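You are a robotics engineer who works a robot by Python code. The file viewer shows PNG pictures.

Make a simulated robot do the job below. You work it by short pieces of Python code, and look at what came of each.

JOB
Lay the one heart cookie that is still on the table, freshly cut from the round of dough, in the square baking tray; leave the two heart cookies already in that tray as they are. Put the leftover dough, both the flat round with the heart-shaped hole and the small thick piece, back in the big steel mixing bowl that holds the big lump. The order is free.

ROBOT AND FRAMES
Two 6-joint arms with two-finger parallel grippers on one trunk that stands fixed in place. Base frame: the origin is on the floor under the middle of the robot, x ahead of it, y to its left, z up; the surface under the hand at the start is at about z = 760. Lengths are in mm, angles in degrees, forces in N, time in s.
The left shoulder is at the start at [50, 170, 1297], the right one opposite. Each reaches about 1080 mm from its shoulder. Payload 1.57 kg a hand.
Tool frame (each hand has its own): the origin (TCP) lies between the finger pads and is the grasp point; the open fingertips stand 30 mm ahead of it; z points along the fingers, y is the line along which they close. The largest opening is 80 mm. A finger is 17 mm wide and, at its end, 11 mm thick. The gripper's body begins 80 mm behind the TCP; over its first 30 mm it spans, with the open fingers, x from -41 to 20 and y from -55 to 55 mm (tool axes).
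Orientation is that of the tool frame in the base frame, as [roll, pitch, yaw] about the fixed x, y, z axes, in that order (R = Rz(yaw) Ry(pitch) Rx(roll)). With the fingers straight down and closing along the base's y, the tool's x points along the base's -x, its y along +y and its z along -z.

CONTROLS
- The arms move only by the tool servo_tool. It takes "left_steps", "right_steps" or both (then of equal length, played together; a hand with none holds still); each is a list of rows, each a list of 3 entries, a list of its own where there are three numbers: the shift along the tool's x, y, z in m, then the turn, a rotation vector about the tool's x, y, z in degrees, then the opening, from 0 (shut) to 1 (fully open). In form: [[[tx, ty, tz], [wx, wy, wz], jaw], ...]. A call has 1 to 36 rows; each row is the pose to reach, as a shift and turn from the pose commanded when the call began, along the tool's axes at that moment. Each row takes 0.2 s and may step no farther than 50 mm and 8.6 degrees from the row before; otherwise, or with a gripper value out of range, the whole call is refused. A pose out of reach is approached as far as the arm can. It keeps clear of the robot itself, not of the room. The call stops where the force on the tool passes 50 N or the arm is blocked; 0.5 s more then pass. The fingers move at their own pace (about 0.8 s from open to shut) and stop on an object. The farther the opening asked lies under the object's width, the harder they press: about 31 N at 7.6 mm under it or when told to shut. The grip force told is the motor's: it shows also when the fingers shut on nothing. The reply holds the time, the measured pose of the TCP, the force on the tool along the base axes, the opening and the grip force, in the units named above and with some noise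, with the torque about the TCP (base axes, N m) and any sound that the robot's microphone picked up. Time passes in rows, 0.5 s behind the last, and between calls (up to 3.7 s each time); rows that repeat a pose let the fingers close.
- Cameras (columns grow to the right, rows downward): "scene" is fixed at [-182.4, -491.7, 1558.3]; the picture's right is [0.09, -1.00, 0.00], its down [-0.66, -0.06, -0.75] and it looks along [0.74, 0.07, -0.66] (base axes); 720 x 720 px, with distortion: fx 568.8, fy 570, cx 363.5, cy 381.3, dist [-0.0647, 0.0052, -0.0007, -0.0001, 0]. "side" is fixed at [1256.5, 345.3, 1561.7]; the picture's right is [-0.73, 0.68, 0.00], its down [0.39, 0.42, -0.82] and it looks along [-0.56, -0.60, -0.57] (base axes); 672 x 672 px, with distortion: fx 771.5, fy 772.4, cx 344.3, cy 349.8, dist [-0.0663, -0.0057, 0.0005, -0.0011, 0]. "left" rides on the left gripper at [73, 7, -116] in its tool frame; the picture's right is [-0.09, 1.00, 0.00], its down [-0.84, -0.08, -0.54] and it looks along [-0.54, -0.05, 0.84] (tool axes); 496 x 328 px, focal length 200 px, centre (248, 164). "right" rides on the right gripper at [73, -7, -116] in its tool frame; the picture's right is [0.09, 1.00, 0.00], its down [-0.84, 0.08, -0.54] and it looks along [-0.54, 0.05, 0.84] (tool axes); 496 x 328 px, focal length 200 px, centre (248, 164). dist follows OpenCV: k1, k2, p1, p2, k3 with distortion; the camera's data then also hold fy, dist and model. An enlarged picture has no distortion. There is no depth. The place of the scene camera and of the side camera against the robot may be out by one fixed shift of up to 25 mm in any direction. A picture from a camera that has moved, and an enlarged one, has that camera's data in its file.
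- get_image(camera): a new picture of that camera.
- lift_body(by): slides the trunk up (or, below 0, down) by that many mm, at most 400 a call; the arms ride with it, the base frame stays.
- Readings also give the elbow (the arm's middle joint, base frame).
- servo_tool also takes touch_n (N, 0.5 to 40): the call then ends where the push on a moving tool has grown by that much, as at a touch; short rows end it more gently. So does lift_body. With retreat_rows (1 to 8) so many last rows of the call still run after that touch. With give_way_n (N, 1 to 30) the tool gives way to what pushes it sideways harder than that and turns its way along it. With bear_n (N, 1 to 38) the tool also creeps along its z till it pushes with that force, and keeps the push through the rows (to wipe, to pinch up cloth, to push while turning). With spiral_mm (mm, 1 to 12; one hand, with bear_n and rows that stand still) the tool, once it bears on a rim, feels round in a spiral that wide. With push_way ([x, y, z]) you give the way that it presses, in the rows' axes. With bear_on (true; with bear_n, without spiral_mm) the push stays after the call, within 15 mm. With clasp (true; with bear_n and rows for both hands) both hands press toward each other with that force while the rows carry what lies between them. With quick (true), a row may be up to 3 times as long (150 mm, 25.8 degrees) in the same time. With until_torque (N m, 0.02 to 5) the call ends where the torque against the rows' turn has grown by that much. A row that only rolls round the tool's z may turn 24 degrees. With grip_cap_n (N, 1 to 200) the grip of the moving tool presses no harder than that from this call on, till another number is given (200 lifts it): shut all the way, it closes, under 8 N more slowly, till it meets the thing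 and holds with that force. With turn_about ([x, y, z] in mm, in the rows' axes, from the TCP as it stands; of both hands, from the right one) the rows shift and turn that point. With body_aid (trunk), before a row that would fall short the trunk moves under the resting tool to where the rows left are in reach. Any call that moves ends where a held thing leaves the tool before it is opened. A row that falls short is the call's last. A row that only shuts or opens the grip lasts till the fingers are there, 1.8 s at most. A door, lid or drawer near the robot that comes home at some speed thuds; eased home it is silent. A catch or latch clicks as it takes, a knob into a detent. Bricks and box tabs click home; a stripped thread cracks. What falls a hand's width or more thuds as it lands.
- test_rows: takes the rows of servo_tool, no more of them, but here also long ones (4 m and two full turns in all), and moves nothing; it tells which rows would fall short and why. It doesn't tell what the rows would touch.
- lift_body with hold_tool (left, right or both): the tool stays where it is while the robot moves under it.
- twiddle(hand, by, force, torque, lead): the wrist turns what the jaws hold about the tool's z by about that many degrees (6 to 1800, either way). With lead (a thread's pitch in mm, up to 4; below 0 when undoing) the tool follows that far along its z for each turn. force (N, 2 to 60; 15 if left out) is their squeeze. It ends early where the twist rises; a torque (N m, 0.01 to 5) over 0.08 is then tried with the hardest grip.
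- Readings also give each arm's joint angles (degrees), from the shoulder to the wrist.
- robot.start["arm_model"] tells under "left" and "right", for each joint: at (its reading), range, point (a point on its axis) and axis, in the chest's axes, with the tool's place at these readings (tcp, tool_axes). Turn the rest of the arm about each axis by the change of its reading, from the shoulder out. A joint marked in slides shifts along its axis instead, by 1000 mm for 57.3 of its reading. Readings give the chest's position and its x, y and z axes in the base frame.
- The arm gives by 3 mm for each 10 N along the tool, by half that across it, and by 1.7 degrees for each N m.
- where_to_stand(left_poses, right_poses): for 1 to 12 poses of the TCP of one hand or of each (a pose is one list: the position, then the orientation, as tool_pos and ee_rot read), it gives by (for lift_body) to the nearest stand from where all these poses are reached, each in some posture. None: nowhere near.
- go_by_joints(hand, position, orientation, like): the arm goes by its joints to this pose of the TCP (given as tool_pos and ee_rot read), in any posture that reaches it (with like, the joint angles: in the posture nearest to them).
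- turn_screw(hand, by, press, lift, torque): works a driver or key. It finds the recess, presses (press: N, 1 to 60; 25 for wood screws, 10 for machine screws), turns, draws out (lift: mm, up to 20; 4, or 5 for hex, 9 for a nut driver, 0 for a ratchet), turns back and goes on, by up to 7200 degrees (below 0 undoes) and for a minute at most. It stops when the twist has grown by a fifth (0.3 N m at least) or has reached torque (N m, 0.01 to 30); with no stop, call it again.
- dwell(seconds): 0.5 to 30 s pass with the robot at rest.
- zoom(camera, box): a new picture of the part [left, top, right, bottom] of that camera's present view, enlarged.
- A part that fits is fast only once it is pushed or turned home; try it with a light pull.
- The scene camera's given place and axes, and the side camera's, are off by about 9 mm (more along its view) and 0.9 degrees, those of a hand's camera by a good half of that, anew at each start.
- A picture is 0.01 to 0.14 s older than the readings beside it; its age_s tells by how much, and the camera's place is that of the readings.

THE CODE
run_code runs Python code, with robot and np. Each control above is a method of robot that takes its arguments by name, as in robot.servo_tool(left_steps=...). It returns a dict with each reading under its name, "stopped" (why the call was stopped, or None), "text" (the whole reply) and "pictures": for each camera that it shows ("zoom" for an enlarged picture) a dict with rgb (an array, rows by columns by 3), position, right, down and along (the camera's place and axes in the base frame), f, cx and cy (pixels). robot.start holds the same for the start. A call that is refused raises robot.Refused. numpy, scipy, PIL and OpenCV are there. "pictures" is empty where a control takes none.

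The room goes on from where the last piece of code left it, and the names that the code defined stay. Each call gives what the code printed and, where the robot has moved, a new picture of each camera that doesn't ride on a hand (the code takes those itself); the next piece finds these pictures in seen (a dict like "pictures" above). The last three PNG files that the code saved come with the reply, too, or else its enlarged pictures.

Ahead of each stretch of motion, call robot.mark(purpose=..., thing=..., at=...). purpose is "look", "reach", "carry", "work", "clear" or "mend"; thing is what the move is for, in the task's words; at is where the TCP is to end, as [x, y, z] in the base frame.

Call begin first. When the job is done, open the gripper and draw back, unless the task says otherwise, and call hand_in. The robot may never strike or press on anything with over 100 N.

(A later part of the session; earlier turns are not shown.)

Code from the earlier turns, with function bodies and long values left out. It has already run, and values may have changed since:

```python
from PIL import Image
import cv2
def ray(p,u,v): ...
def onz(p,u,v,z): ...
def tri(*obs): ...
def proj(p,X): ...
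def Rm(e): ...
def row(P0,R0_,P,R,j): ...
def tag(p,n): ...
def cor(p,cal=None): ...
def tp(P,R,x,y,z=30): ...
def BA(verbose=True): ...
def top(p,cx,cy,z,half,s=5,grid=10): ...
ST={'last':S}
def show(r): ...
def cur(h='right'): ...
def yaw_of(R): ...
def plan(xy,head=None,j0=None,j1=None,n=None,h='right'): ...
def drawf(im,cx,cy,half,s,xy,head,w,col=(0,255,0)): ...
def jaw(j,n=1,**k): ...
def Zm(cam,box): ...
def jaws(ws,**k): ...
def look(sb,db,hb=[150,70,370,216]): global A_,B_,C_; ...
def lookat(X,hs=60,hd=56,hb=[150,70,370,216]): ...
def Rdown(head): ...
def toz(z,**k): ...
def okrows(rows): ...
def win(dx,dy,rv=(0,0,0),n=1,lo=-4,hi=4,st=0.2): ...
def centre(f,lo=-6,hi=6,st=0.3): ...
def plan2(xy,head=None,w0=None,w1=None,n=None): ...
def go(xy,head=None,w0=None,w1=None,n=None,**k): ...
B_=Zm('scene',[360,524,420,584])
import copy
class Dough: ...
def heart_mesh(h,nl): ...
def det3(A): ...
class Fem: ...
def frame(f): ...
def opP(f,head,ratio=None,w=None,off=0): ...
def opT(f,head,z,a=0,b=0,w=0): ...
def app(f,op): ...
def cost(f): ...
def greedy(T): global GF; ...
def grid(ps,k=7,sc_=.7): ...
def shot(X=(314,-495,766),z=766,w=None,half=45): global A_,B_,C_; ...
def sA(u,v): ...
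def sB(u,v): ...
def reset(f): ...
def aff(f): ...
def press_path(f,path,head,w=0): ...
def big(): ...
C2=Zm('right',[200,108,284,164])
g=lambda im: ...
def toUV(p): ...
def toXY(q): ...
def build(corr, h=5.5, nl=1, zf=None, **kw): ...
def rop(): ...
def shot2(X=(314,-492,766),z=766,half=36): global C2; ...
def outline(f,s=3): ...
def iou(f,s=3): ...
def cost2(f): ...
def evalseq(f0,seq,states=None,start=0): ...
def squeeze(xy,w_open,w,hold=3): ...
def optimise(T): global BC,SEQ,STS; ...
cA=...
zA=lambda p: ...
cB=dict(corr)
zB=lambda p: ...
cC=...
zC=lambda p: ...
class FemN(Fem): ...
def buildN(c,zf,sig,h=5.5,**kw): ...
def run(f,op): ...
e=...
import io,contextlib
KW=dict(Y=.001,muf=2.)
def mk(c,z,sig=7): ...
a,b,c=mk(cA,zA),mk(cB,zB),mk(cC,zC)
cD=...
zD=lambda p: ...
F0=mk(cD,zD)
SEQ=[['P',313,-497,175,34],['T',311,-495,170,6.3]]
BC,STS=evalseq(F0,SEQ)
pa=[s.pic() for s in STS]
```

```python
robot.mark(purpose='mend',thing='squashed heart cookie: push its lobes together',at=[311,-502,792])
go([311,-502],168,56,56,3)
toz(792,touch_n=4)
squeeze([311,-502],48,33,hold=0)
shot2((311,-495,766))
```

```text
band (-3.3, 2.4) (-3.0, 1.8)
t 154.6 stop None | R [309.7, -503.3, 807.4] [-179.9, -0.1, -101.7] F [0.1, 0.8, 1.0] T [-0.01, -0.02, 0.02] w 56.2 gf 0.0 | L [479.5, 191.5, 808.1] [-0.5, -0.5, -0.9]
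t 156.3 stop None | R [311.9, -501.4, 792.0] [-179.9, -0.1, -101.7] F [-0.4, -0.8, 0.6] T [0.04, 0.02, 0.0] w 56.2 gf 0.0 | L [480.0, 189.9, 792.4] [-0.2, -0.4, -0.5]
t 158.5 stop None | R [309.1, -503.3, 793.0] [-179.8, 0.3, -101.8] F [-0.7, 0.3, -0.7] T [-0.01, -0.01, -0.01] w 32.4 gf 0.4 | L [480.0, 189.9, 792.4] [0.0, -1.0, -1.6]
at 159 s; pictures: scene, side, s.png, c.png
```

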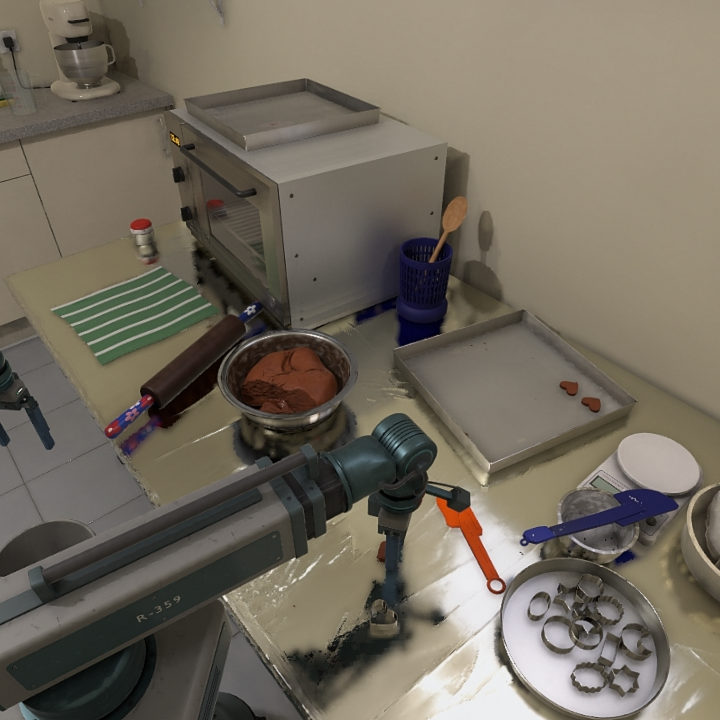

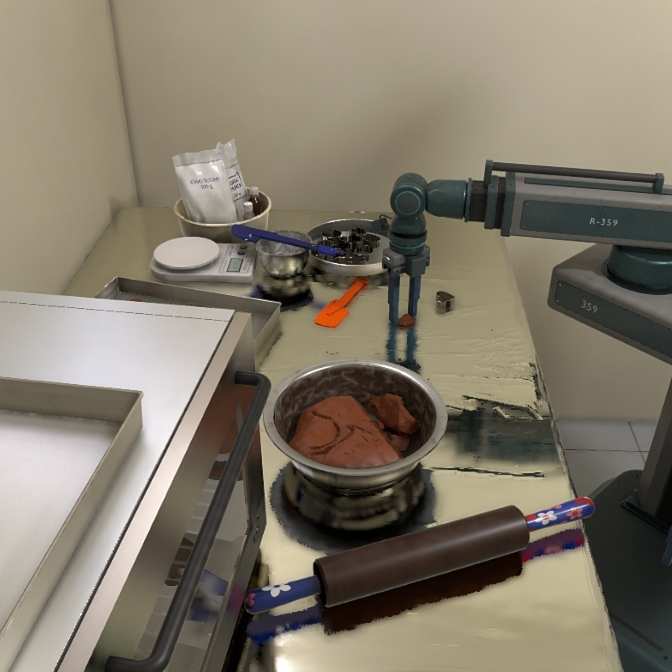

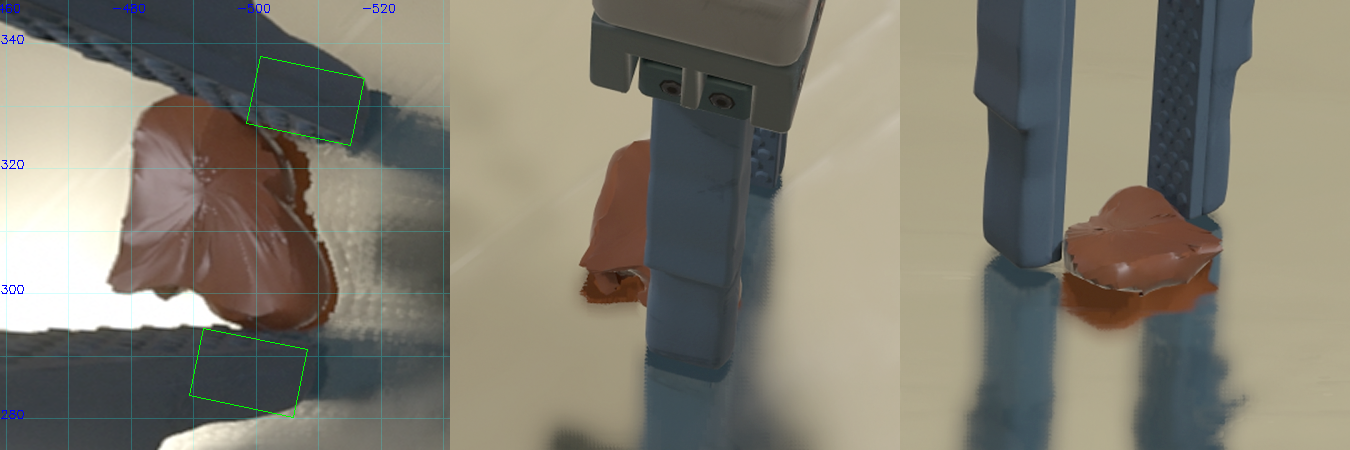

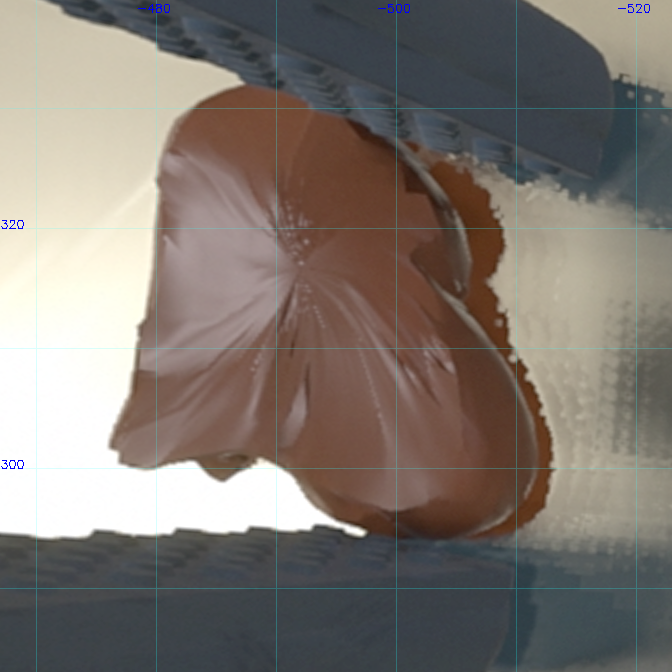

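```python
jaws([26]*6)
shot2((311,-495,766));im1=np.array(Image.open('c.png'))
jaws([50],grip_cap_n=200)
def both(X=(311,-495,766)):
    shot2(X);Image.fromarray(cv2.resize(np.hstack([im1,np.array(Image.open('c.png'))]),None,fx=.75,fy=.75,interpolation=cv2.INTER_AREA)).save('c.png')
both()
```

```text
t 160.5 stop None | R [310.0, -503.2, 792.7] [-179.9, 0.3, -101.8] F [-0.2, -0.3, -0.1] T [0.0, 0.0, -0.04] w 24.4 gf 0.2 | L [480.0, 189.9, 792.4] [0.0, 0.4, 0.6]
t 161.3 stop None | R [309.9, -503.0, 792.7] [-179.9, 0.3, -101.8] F [0.5, 1.0, 0.4] T [0.01, 0.02, 0.0] w 50.4 gf 0.2 | L [480.0, 189.9, 792.4] [0.3, -0.2, 0.7]
at 161 s; pictures: scene, side, s.png, c.png
```

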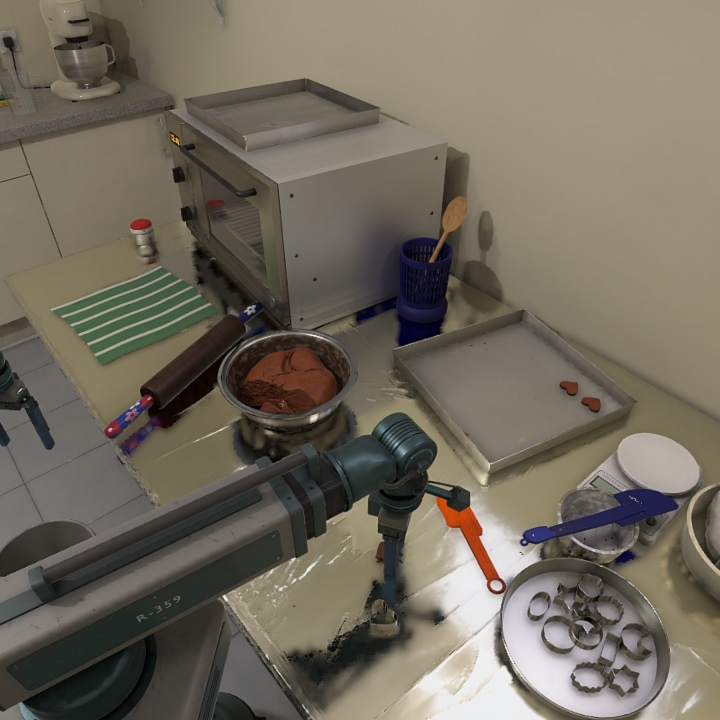

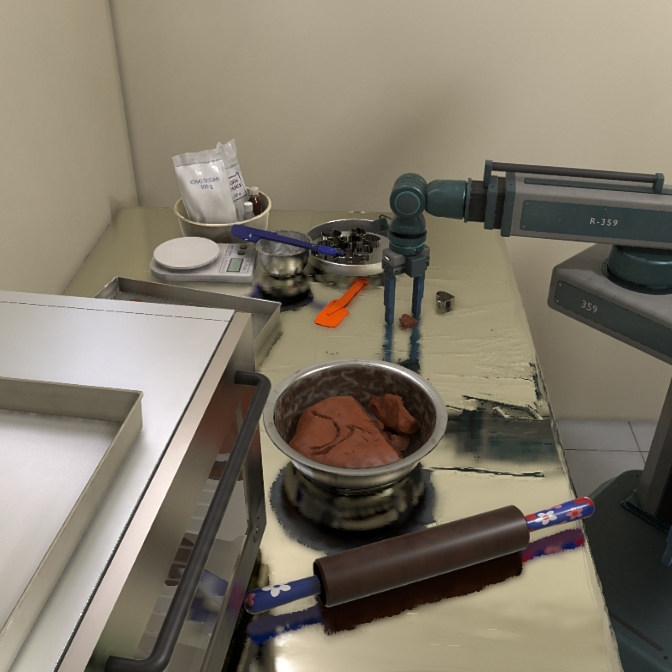

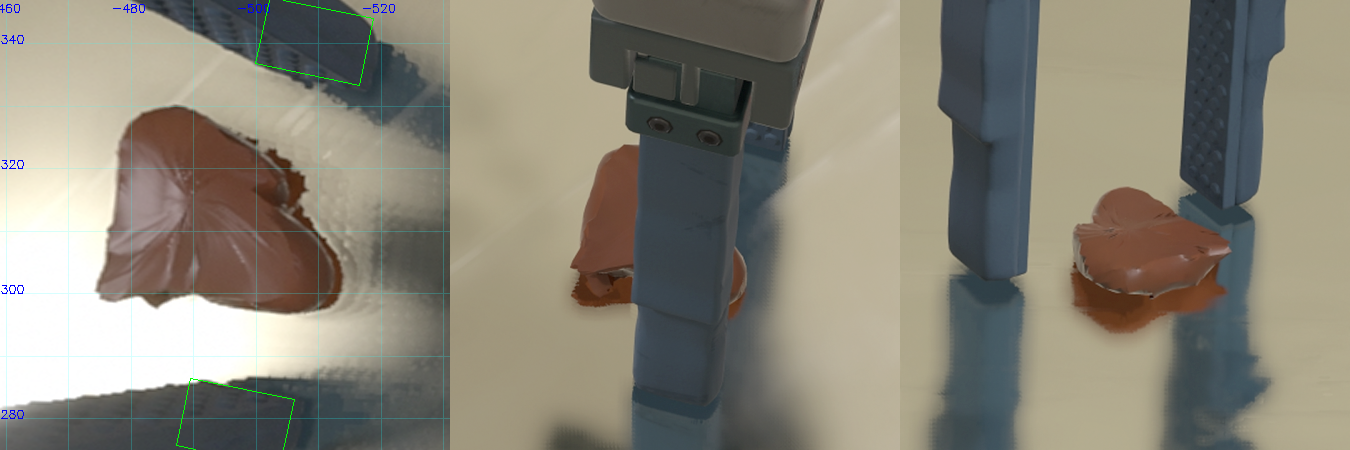

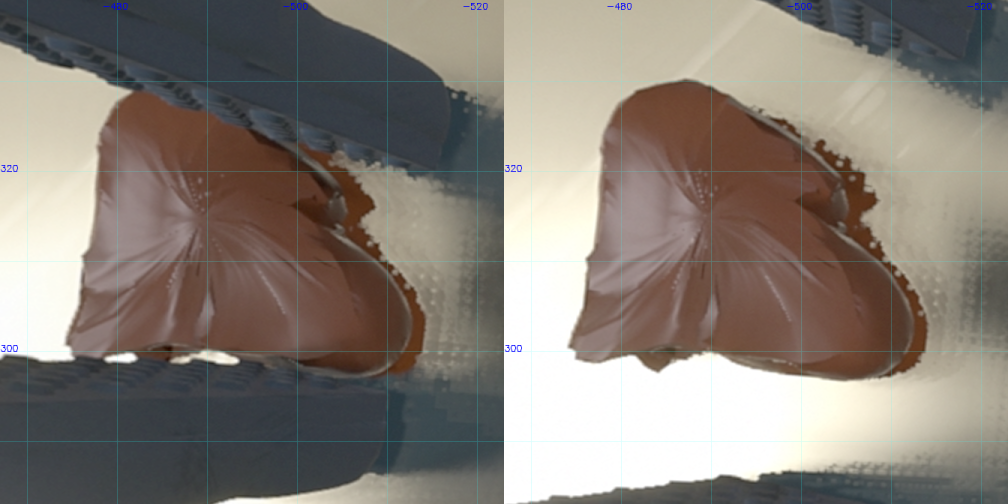

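```python
cE={0:(299.5,-475),1:(305,-476),3:(317,-477.8),5:(327,-479.5),6:(329.5,-484),7:(329.5,-490),9:(325,-497.5),11:(318.5,-503.5),12:(314.7,-501.5),13:(311.5,-507),14:(307,-510),15:(302,-511.5),16:(298,-509),17:(297,-503),18:(298,-497),19:(299,-492),20:(299.7,-488),21:(298.7,-483.5)}
print('centre vertex',tri((cor(C2),*proj(cor(C2),np.array([316,-489.5,766.]))),sA(1113,232)))
F0=mk(cE,lambda p:np.full(len(p),8.8));print(cost2(F0),F0.err(),iou(F0))
def cost2(f): return cost(f)+20*(1-iou(f))
RES=[];ps=[]
for s0 in ([['P',323,-490,85,18],['T',311,-490,45,6.5]],[['T',311,-490,45,6.5],['P',323,-490,85,19]],[['P',320,-488,110,22],['T',311,-490,45,6.5]]):
    SEQ=s0;BC,STS=evalseq(F0,SEQ);optimise(90);RES.append((SEQ,BC,STS));ps+=[s.pic() for s in STS]
grid([p[:, 60:300] for p in ps],9,.7)
```

```text
centre vertex (array([ 316.5, -492.2,  768.9]), [1.2, 1.2])
4.639585035103678 2.7381854587185477 0.8735678662892573
159 [['P', 319.6, -490, 98.4, 18.2], ['T', 304.3, -483.7, 55.4, 5.9]] 4.2 2.13 0.907
154 [['T', 305.3, -486.7, 136.0, 7.0], ['P', 327.0, -490.7, 88.2, 17.8]] 4.51 2.28 0.898
134 [['P', 311.8, -489.9, 117.2, 25.0], ['T', 307.9, -481.6, 47.8, 5.7]] 3.78 2.0 0.923
at 161 s; pictures: a.png
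```

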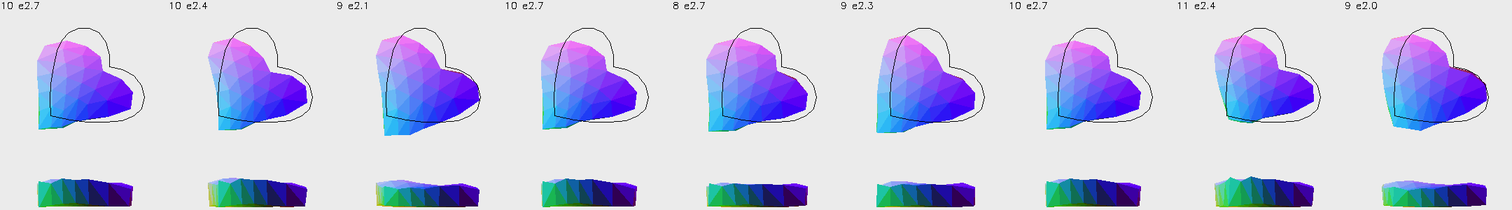

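```python
robot.mark(purpose='mend',thing='squashed heart cookie: round off the far lobe',at=[323.3,-490.5,792])
go([323.3,-490.5],93,80,80)
squeeze([323.3,-490.5],40,23,hold=0)
shot2((313,-492,766))
```

```text
band (-2.7, 3.0) (-2.1, 2.4)
t 164.3 stop None | R [322.2, -490.4, 792.0] [-179.9, -0.2, -176.8] F [0.3, -0.3, 0.3] T [-0.03, -0.03, 0.01] w 80.0 gf 0.1 | L [480.0, 189.9, 792.4] [0.6, -0.6, 0.4]
t 168.6 stop None | R [324.1, -489.6, 793.2] [179.7, 0.1, -176.7] F [-0.1, -0.4, 0.1] T [-0.03, -0.01, 0.01] w 23.1 gf 0.6 | L [480.0, 189.9, 792.4] [0.1, -1.1, 0.2]
at 169 s; pictures: scene, side, s.png, c.png
```

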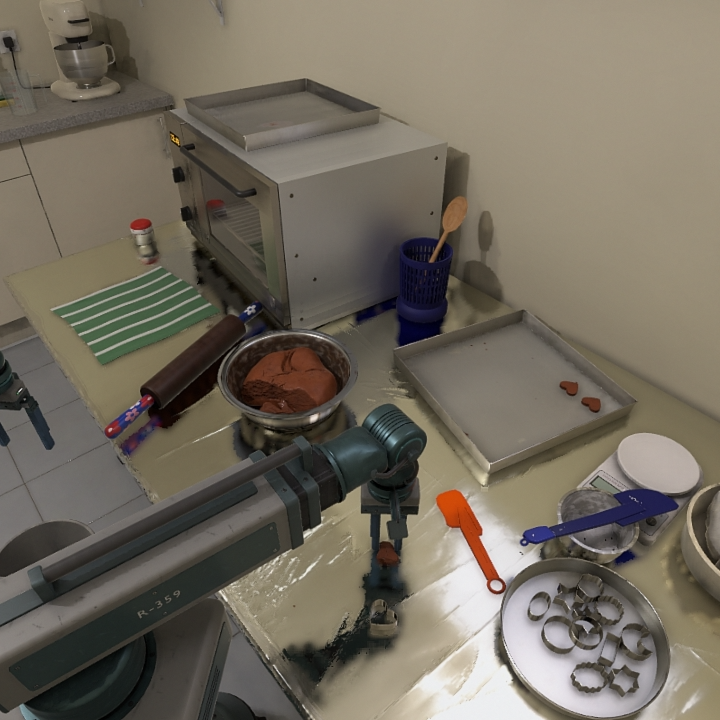

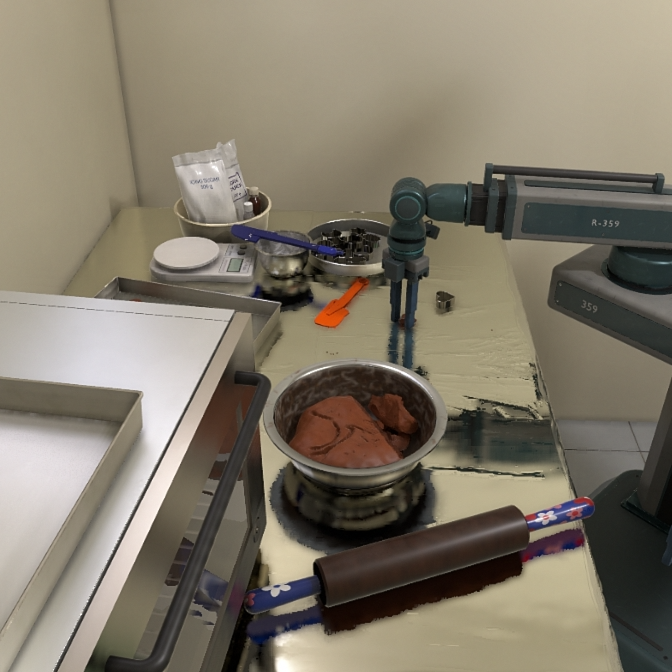

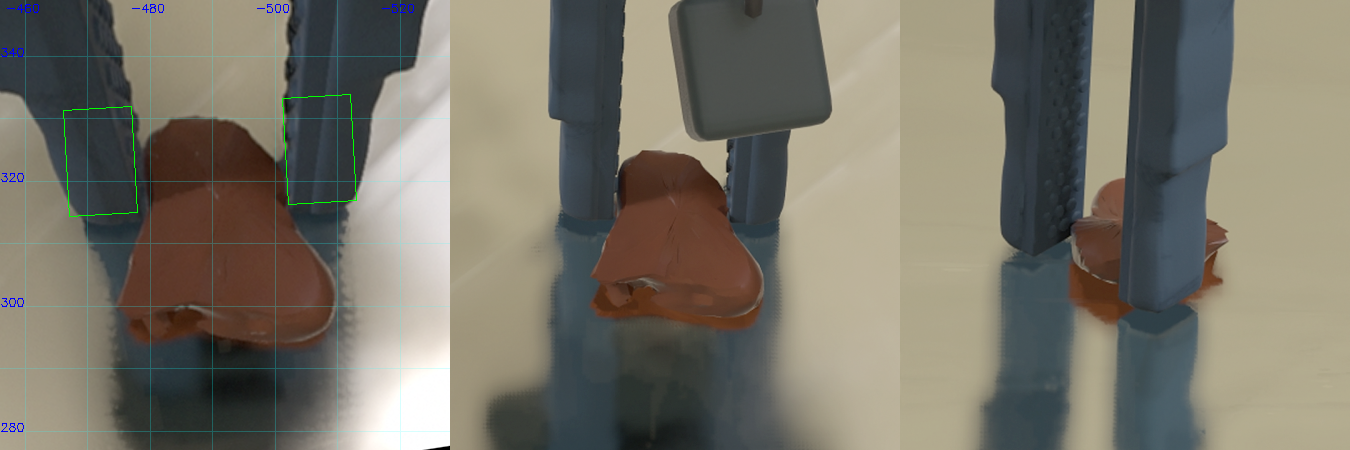

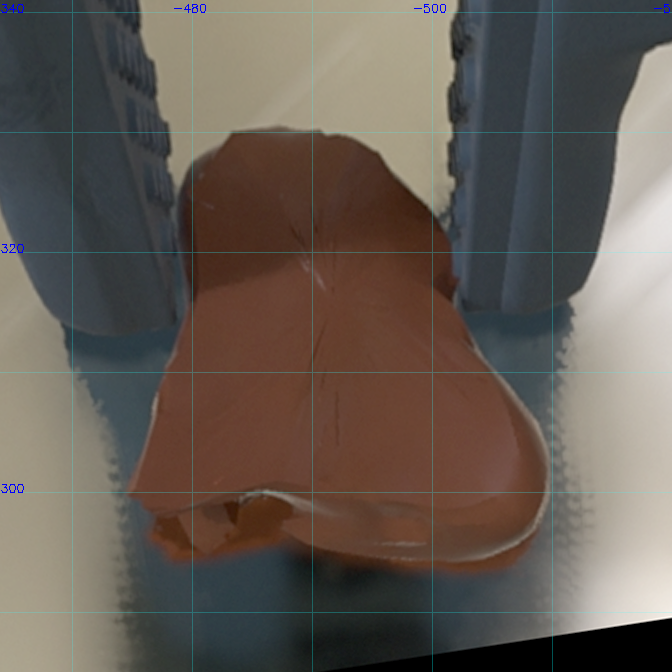

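```python
jaws([19.7]*5)
jaws([40],grip_cap_n=200)
toz(806)
shot2((313,-492,766))
```

```text
t 174.6 stop None | R [323.8, -488.3, 792.9] [-179.8, 0.0, -176.8] F [0.0, 0.1, -0.2] T [-0.01, -0.04, 0.03] w 19.9 gf 0.4 | L [480.0, 189.9, 792.4] [0.1, 0.2, 0.6]
t 175.4 stop None | R [324.3, -488.7, 792.9] [-179.8, -0.1, -176.8] F [-0.1, 0.5, 0.3] T [-0.01, -0.01, 0.02] w 40.1 gf 0.1 | L [480.0, 189.9, 792.4] [0.3, 0.2, -0.3]
t 176.2 stop None | R [324.0, -489.3, 805.2] [-179.8, -0.1, -176.8] F [-0.7, 0.1, 0.0] T [0.02, -0.03, 0.02] w 40.1 gf 0.1 | L [478.1, 190.6, 805.1] [-0.1, 0.4, -0.6]
at 176 s; pictures: scene, side, s.png, c.png
```

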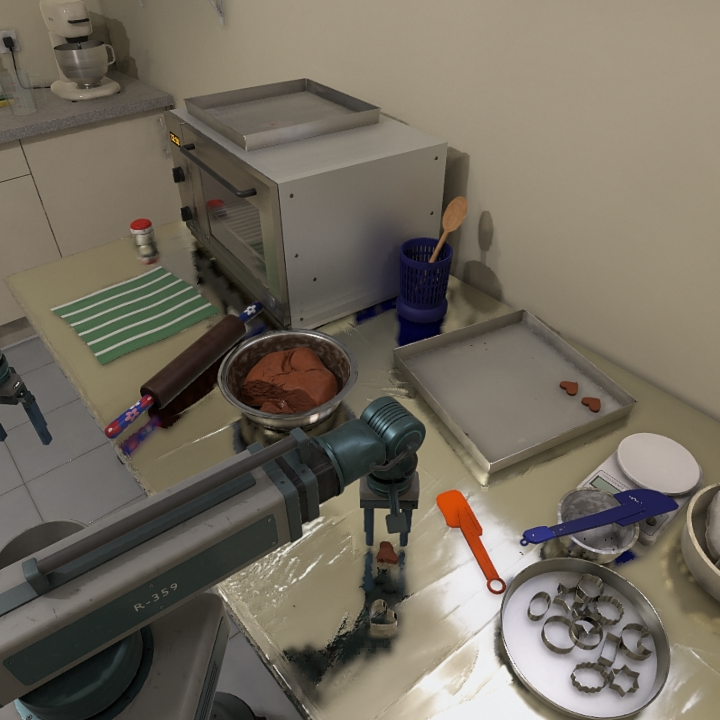

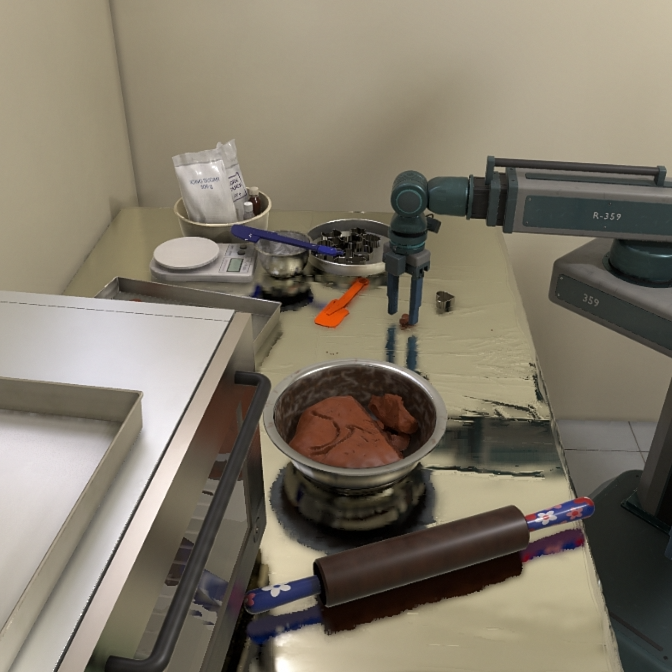

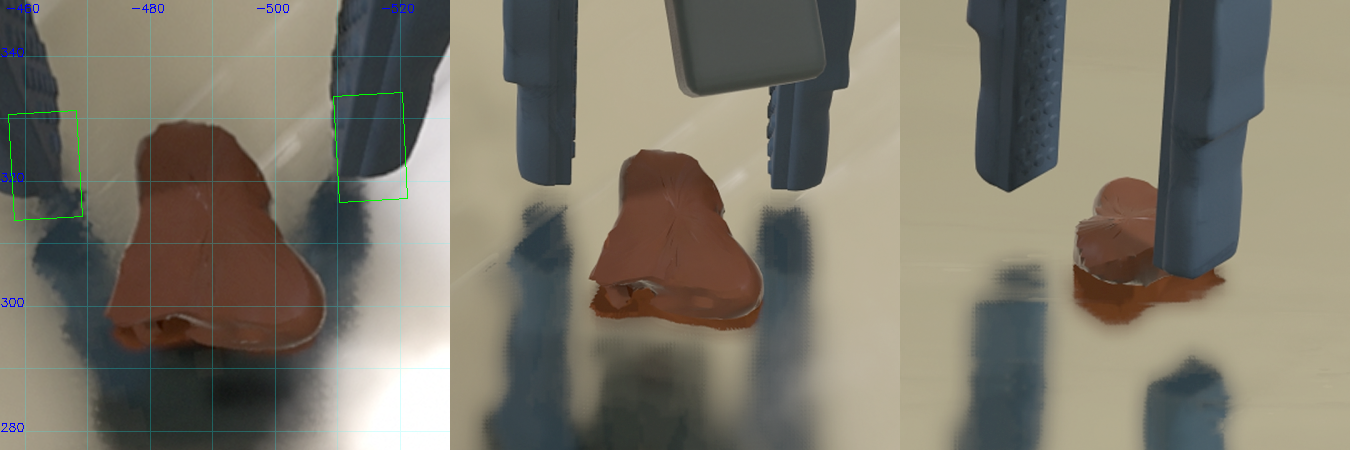

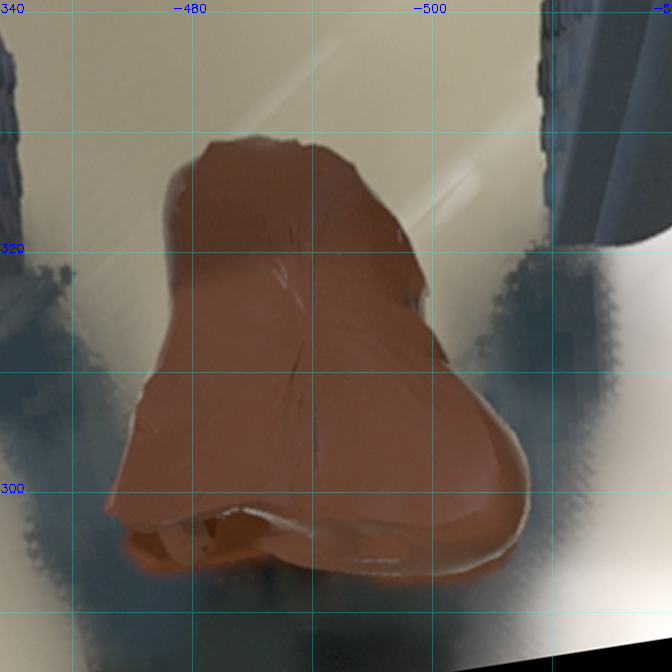

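```python
cF={0:(297.5,-473.3),1:(303,-474.4),3:(315,-478.2),5:(326,-478.5),6:(329,-482),7:(329,-488.5),9:(325.5,-494.7),11:(318,-499.3),12:(314.5,-498.7),13:(309,-503),14:(304,-507),15:(299.5,-507.8),16:(295.5,-505),17:(294.5,-500),18:(294.7,-494),19:(296,-489),20:(297.7,-485),21:(296.7,-481)}
F0=mk(cF,lambda p:np.full(len(p),8.8),11);print(cost2(F0),F0.err(),iou(F0))
run0=run
def run(f,op):
    if op[0]=='W':
        q=toUV(op[1:3]);return f.press(q[0],q[1],op[3]+14,op[4],10) if f.x[:,2].max()>op[4] else f
    return run0(f,op)
RES=[];ps=[]
for s0 in ([['W',313,-495,30,6]],[['P',307,-487,120,25],['W',313,-495,30,6]],[['P',307,-487,120,25],['T',310,-490,30,6]]):
    SEQ=s0;BC,STS=evalseq(F0,SEQ);optimise(50*len(s0));RES.append((SEQ,BC,STS));ps+=[s.pic() for s in STS]
grid([p[:, 60:300] for p in ps],8,.7)
```

```text
5.5045595589592065 2.8323062934584016 0.8833287254630909
144 [['W', 304.9, -499.8, -51.0, 5.8]] 4.76 2.75 0.907
174 [['P', 307.7, -485.3, 121.8, 25.6], ['W', 291.5, -480.4, -35.9, 6.6]] 4.02 2.27 0.92
182 [['P', 308.2, -485.4, 118.4, 25.5], ['T', 299.6, -484.7, 52.1, 6.3]] 3.92 2.26 0.924
at 176 s; pictures: a.png
```

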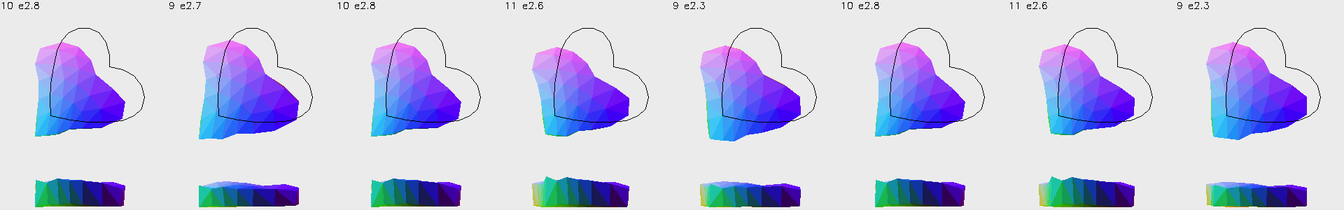

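```python
robot.mark(purpose='mend',thing='squashed heart cookie: press its notch in',at=[307,-486,792])
go([307,-486],123,46,46)
toz(791.8,touch_n=4)
squeeze([307,-486],36,25.5,hold=4)
shot2((311,-489,766));im1=np.array(Image.open('c.png'))
jaws([44],grip_cap_n=200)
toz(806)
both((311,-489,766))
```

```text
band (-2.7, 3.0) (-2.7, 2.1)
t 177.8 stop None | R [307.5, -486.7, 805.0] [179.9, -0.1, -147.2] F [-0.7, 0.9, -0.1] T [0.0, 0.0, -0.01] w 46.2 gf 0.1 | L [478.0, 190.7, 805.0] [0.0, 0.4, 0.5]
t 179.2 stop None | R [308.2, -487.4, 792.8] [-180.0, -0.1, -147.3] F [-0.7, -0.2, 0.5] T [0.01, 0.0, 0.02] w 46.2 gf 0.1 | L [479.4, 190.1, 791.9] [0.2, 0.1, 1.2]
t 181.8 stop None | R [307.6, -485.1, 791.6] [179.6, -0.2, -147.2] F [-0.3, -0.1, -0.3] T [0.0, 0.02, -0.02] w 25.2 gf 0.4 | L [479.5, 190.6, 791.7] [-0.2, 0.9, -0.3]
t 183.0 stop None | R [307.1, -485.6, 791.6] [179.6, -0.2, -147.2] F [-0.1, -0.7, -0.5] T [-0.01, -0.02, -0.04] w 44.1 gf 0.1 | L [479.5, 190.6, 791.7] [-0.7, -0.8, 0.2]
t 183.9 stop None | R [307.5, -485.7, 805.8] [179.6, -0.2, -147.2] F [0.5, -0.9, 0.4] T [-0.02, 0.0, -0.03] w 44.1 gf 0.1 | L [480.4, 190.6, 806.3] [0.0, 0.3, -0.1]
at 184 s; pictures: scene, side, s.png, c.png
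```

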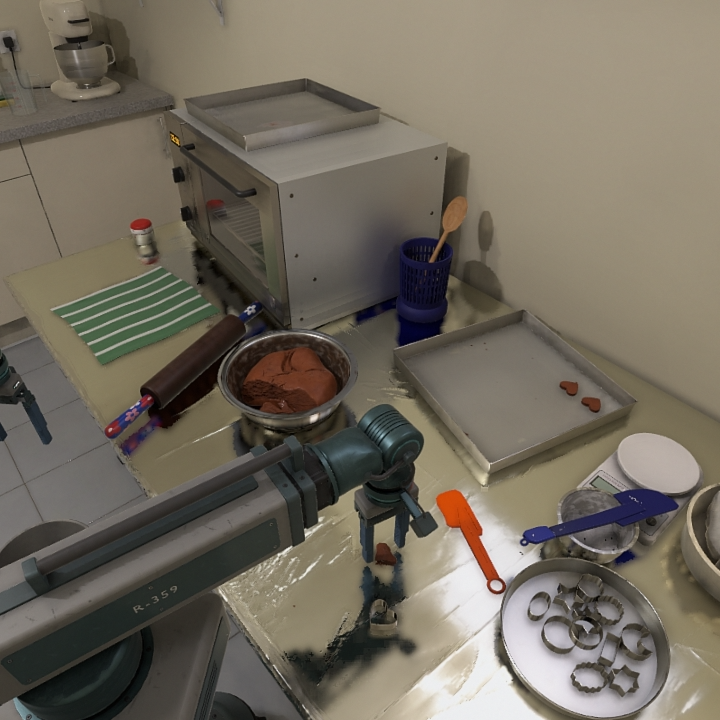

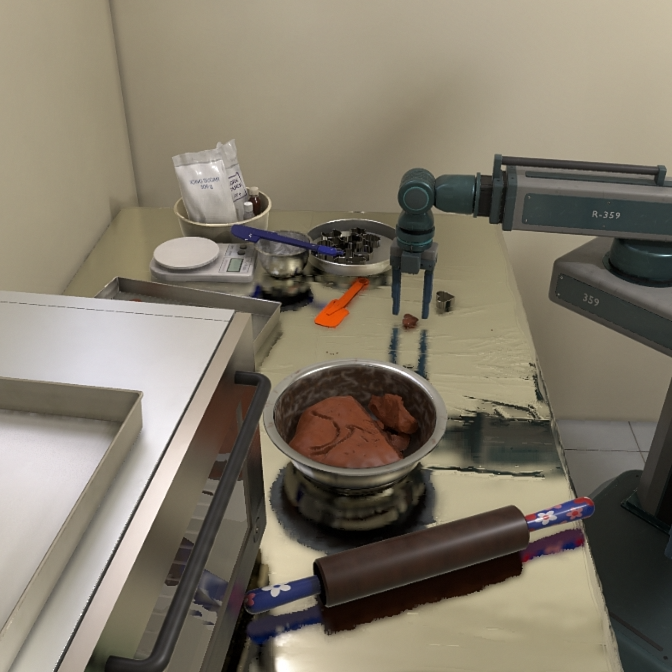

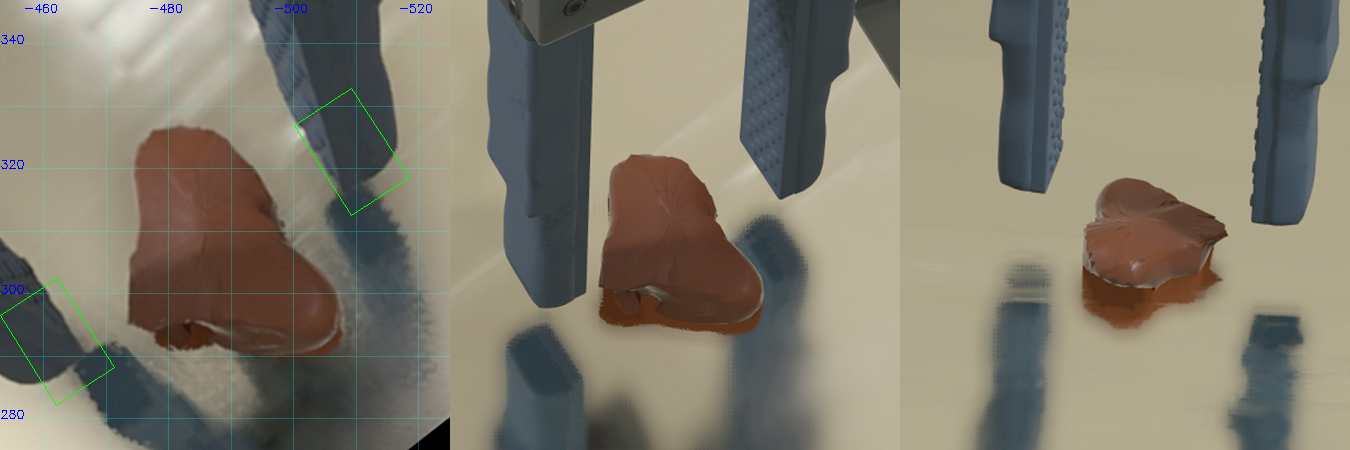

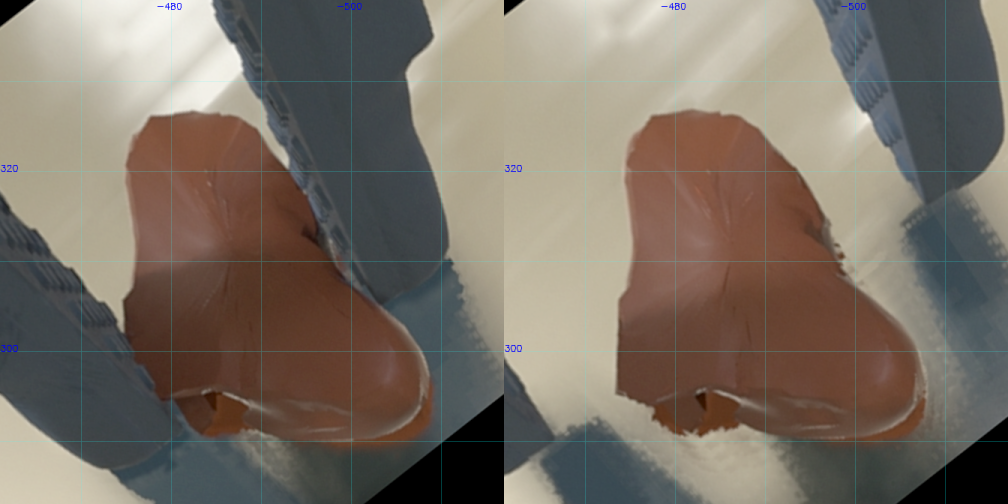

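```python
hc=lambda x,y:(cor(C2),*proj(cor(C2),np.array([x,y,766.])))
print('tip',tri(hc(295.5,-473.7),sA(1227,235),sB(600,285)),'kink',tri(hc(305.7,-474),sB(603,255),sA(1212,250)),'centre',tri(hc(313,-486),sB(662,205),sA(1130,218)))
robot.mark(purpose='mend',thing='squashed heart cookie: pat it level',at=[305,-486.5,796])
go([305,-486.5],38,44,2)
toz(796.2,touch_n=12)
show(robot.dwell(seconds=1.0))
toz(806)
go([309,-492.5],40,58,58,4)
shot2((309,-489,766))
```

```text
tip (array([ 296.1, -473.5,  765.8]), [0.5, 0.1, 0.5]) kink (array([ 304.2, -473.1,  765.7]), [1.8, 0.6, 1.9]) centre (array([ 312.4, -486.5,  770.6]), [1.4, 1.5, 0.9])
band (-2.7, 3.0) (-2.1, 3.0)
t 187.6 stop None | R [304.2, -486.8, 806.4] [179.9, -0.3, 128.1] F [0.4, -0.4, 0.2] T [0.02, 0.01, -0.01] w 2.0 gf 0.1 | L [480.4, 190.6, 806.3] [0.2, -0.2, 0.2]
t 188.8 stop None | R [305.1, -486.4, 795.7] [179.9, -0.3, 128.1] F [0.1, -0.7, 2.0] T [-0.03, 0.02, 0.03] w 2.0 gf 0.2 | L [479.1, 190.3, 796.4] [-0.5, -0.5, 0.0]
t 189.8 stop None | R [305.1, -486.4, 795.8] [179.9, -0.3, 128.2] F [-0.2, -0.3, 2.4] T [-0.04, -0.01, -0.03] w 2.0 gf 0.6 | L [479.1, 190.3, 796.5] [0.3, -0.8, 0.4]
t 190.5 stop None | R [304.5, -488.7, 806.7] [179.9, -0.3, 128.2] F [-0.1, 0.6, -1.0] T [-0.03, 0.02, -0.03] w 2.0 gf 0.1 | L [480.0, 189.7, 806.5] [0.9, 0.2, 0.4]
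band (-2.7, 3.0) (-2.7, 2.7)
t 191.6 stop None | R [309.9, -491.8, 805.3] [-180.0, -0.6, 129.5] F [0.6, 0.2, 1.0] T [-0.01, 0.01, 0.0] w 58.1 gf 0.1 | L [480.0, 189.6, 806.0] [1.5, 0.9, -0.1]
at 192 s; pictures: scene, side, s.png, c.png
```

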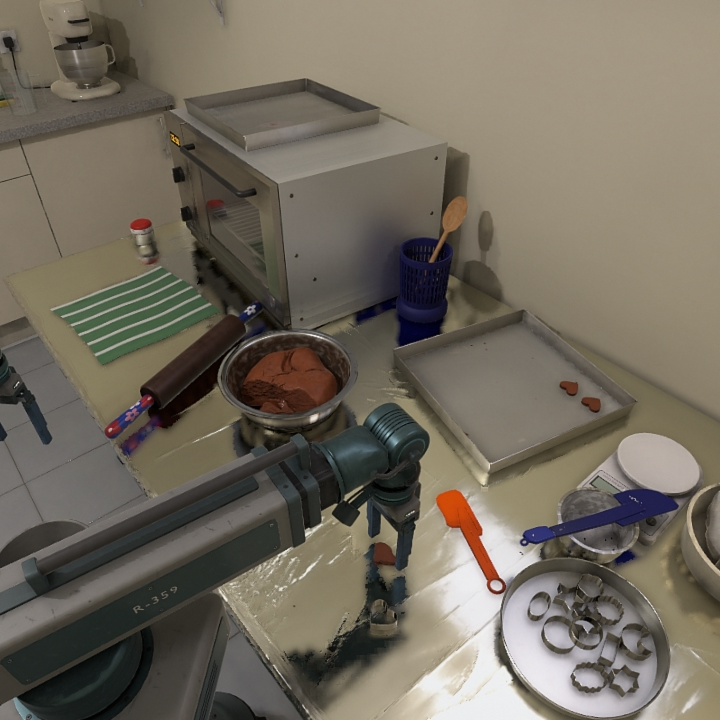

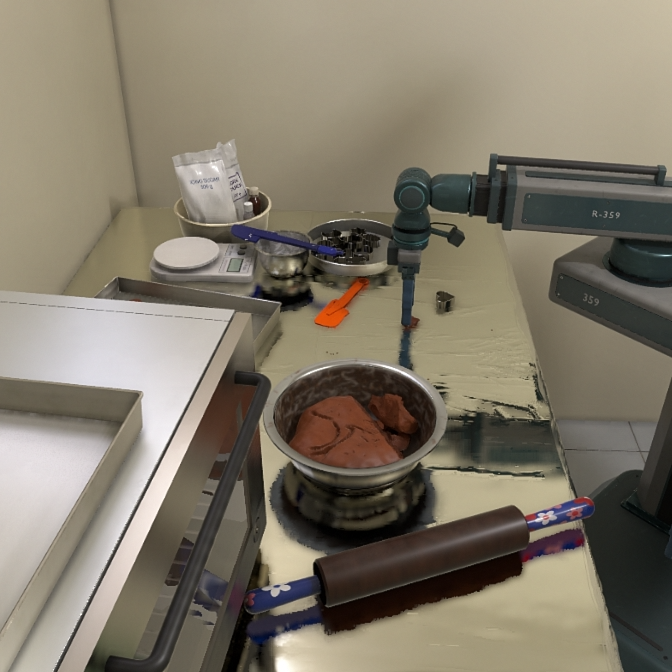

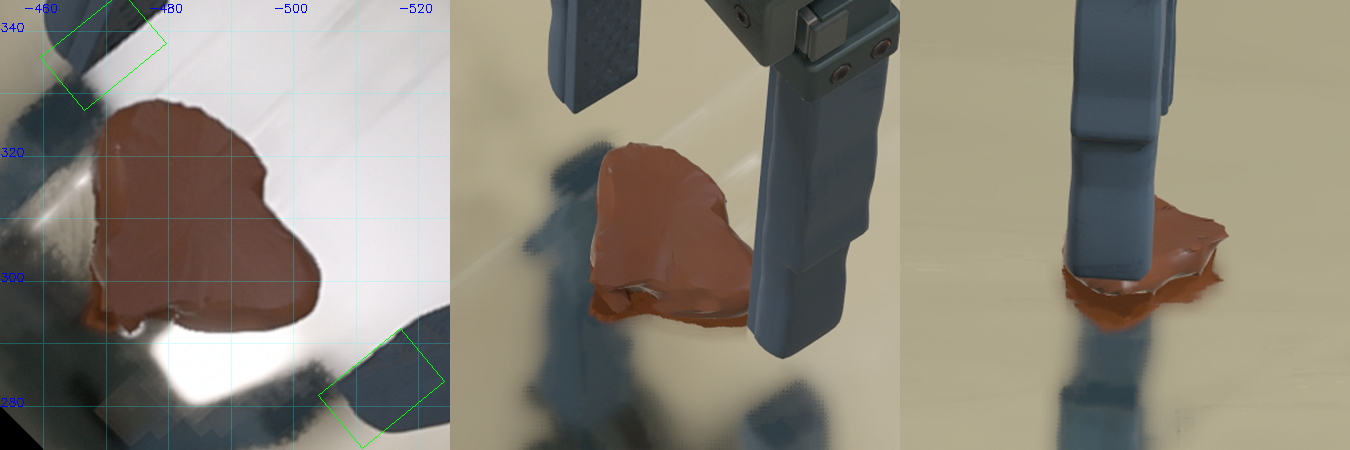

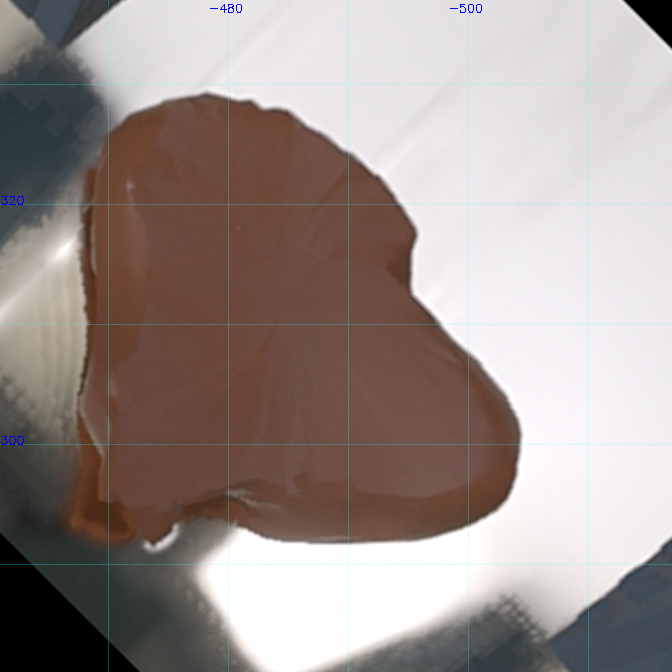

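```python
P,R=cur()
print(P,ST['last']['right_ee_rot'],ST['last']['right_joint angles'])
for sg in (1,-1):
    for x in (8.5,-8.5): print(sg,x,(proj(cor(B_),tp(P,R,x,sg*29.9))/1.6+[450,0]).round(0),(proj(cor(C_),tp(P,R,x,sg*29.9))).round(0))
Image.fromarray(g(np.hstack([top(B_,309,-489,766,28,6),top(C2,309,-489,766,28,6),np.pad(C_['rgb'],((0,8),(0,0),(0,0)))]))).save('s.png')
```

```text
[ 309.9 -491.8  805.3] [-180.0, -0.6, 129.5] [51.1, 0.0, 0.3, 0.5, 0.0, -90.6, -0.6]
1 8.5 [575. 119.] [353. 170.]
1 -8.5 [640.  80.] [342. 223.]
-1 8.5 [747. 331.] [136. 151.]
-1 -8.5 [814. 288.] [137. 206.]
at 192 s; pictures: s.png
```

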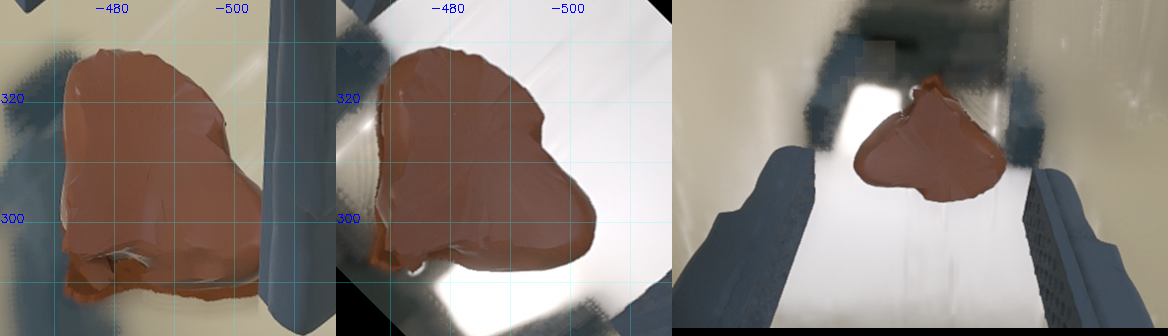

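```python
robot.mark(purpose='reach',thing='heart cookie on the table',at=[310,-491.5,791.5])
toz(791.5,touch_n=4)
jaws([48,39],grip_cap_n=7)
shot2((309,-489,766))
```

```text
t 192.9 stop None | R [310.5, -490.8, 793.2] [-180.0, -0.6, 129.5] F [0.0, 0.6, -0.9] T [0.03, -0.02, 0.0] w 58.1 gf 0.0 | L [479.5, 190.0, 793.2] [-0.4, -0.2, -0.6]
t 194.9 stop None | R [309.6, -491.2, 794.1] [179.8, -0.4, 130.0] F [-0.2, -0.2, 0.3] T [0.02, -0.03, -0.03] w 37.3 gf 0.6 | L [479.5, 190.1, 793.5] [-0.7, 0.0, 0.9]
at 195 s; pictures: scene, side, s.png, c.png
```

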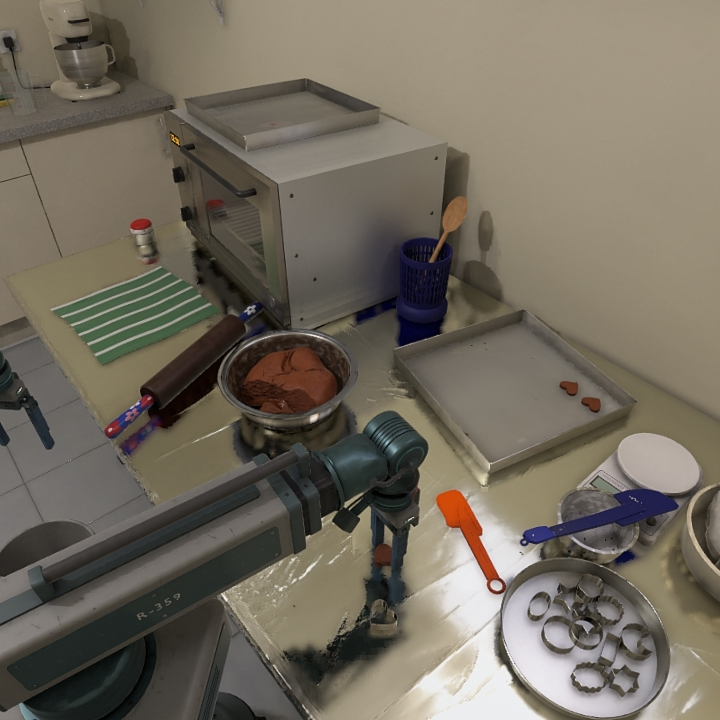

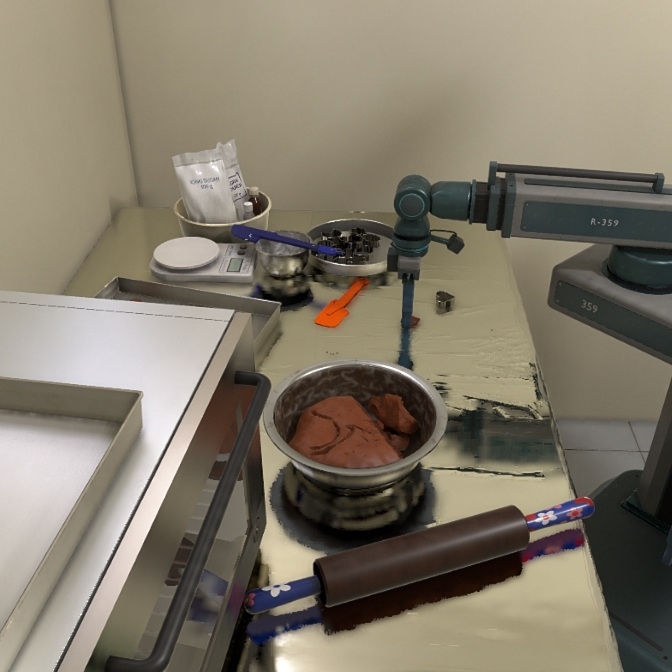

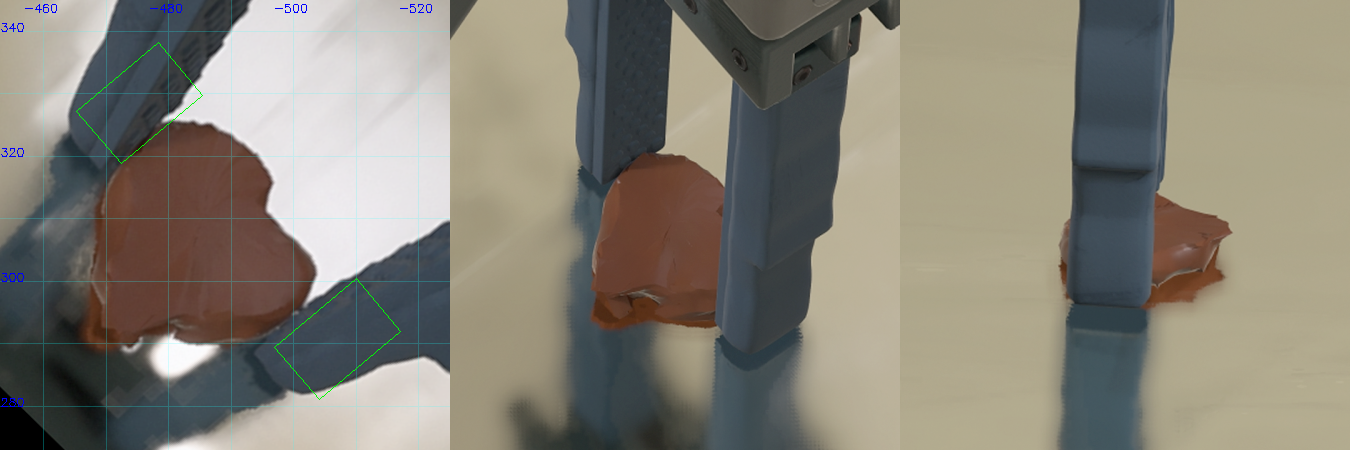

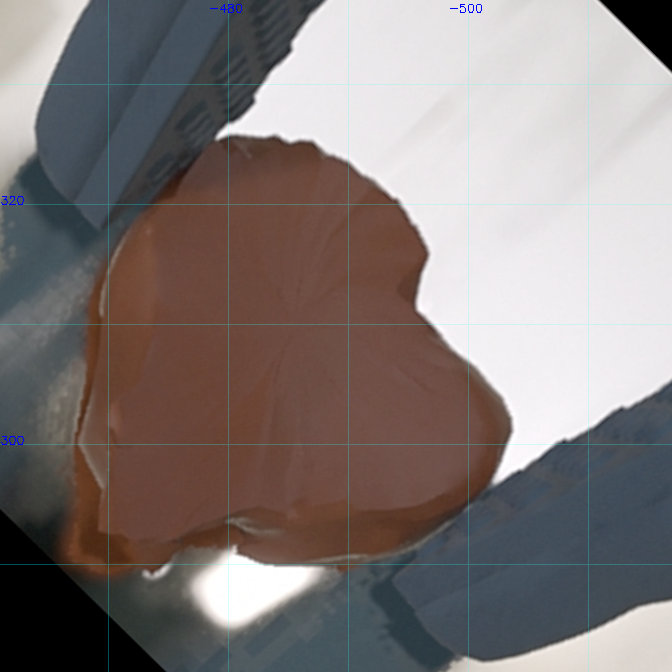

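```python
robot.mark(purpose='mend',thing='heart cookie: grip too high',at=[310,-491.5,791])
jaws([44],grip_cap_n=200)
toz(791.2,touch_n=3)
shot2((309,-489,766));im1=np.array(Image.open('c.png'))
```

```text
t 196.0 stop None | R [309.4, -491.0, 794.1] [179.8, -0.4, 130.0] F [-1.4, -1.0, -0.5] T [0.02, 0.0, -0.01] w 44.8 gf 0.1 | L [479.5, 190.1, 793.5] [-0.5, 0.1, -0.1]
t 196.8 stop None | R [309.1, -492.5, 790.3] [179.8, -0.4, 130.0] F [-0.1, 0.6, -0.5] T [0.0, -0.03, -0.01] w 44.8 gf 0.0 | L [479.6, 190.8, 789.6] [-0.2, 0.3, -0.9]
at 197 s; pictures: scene, side, s.png, c.png
```

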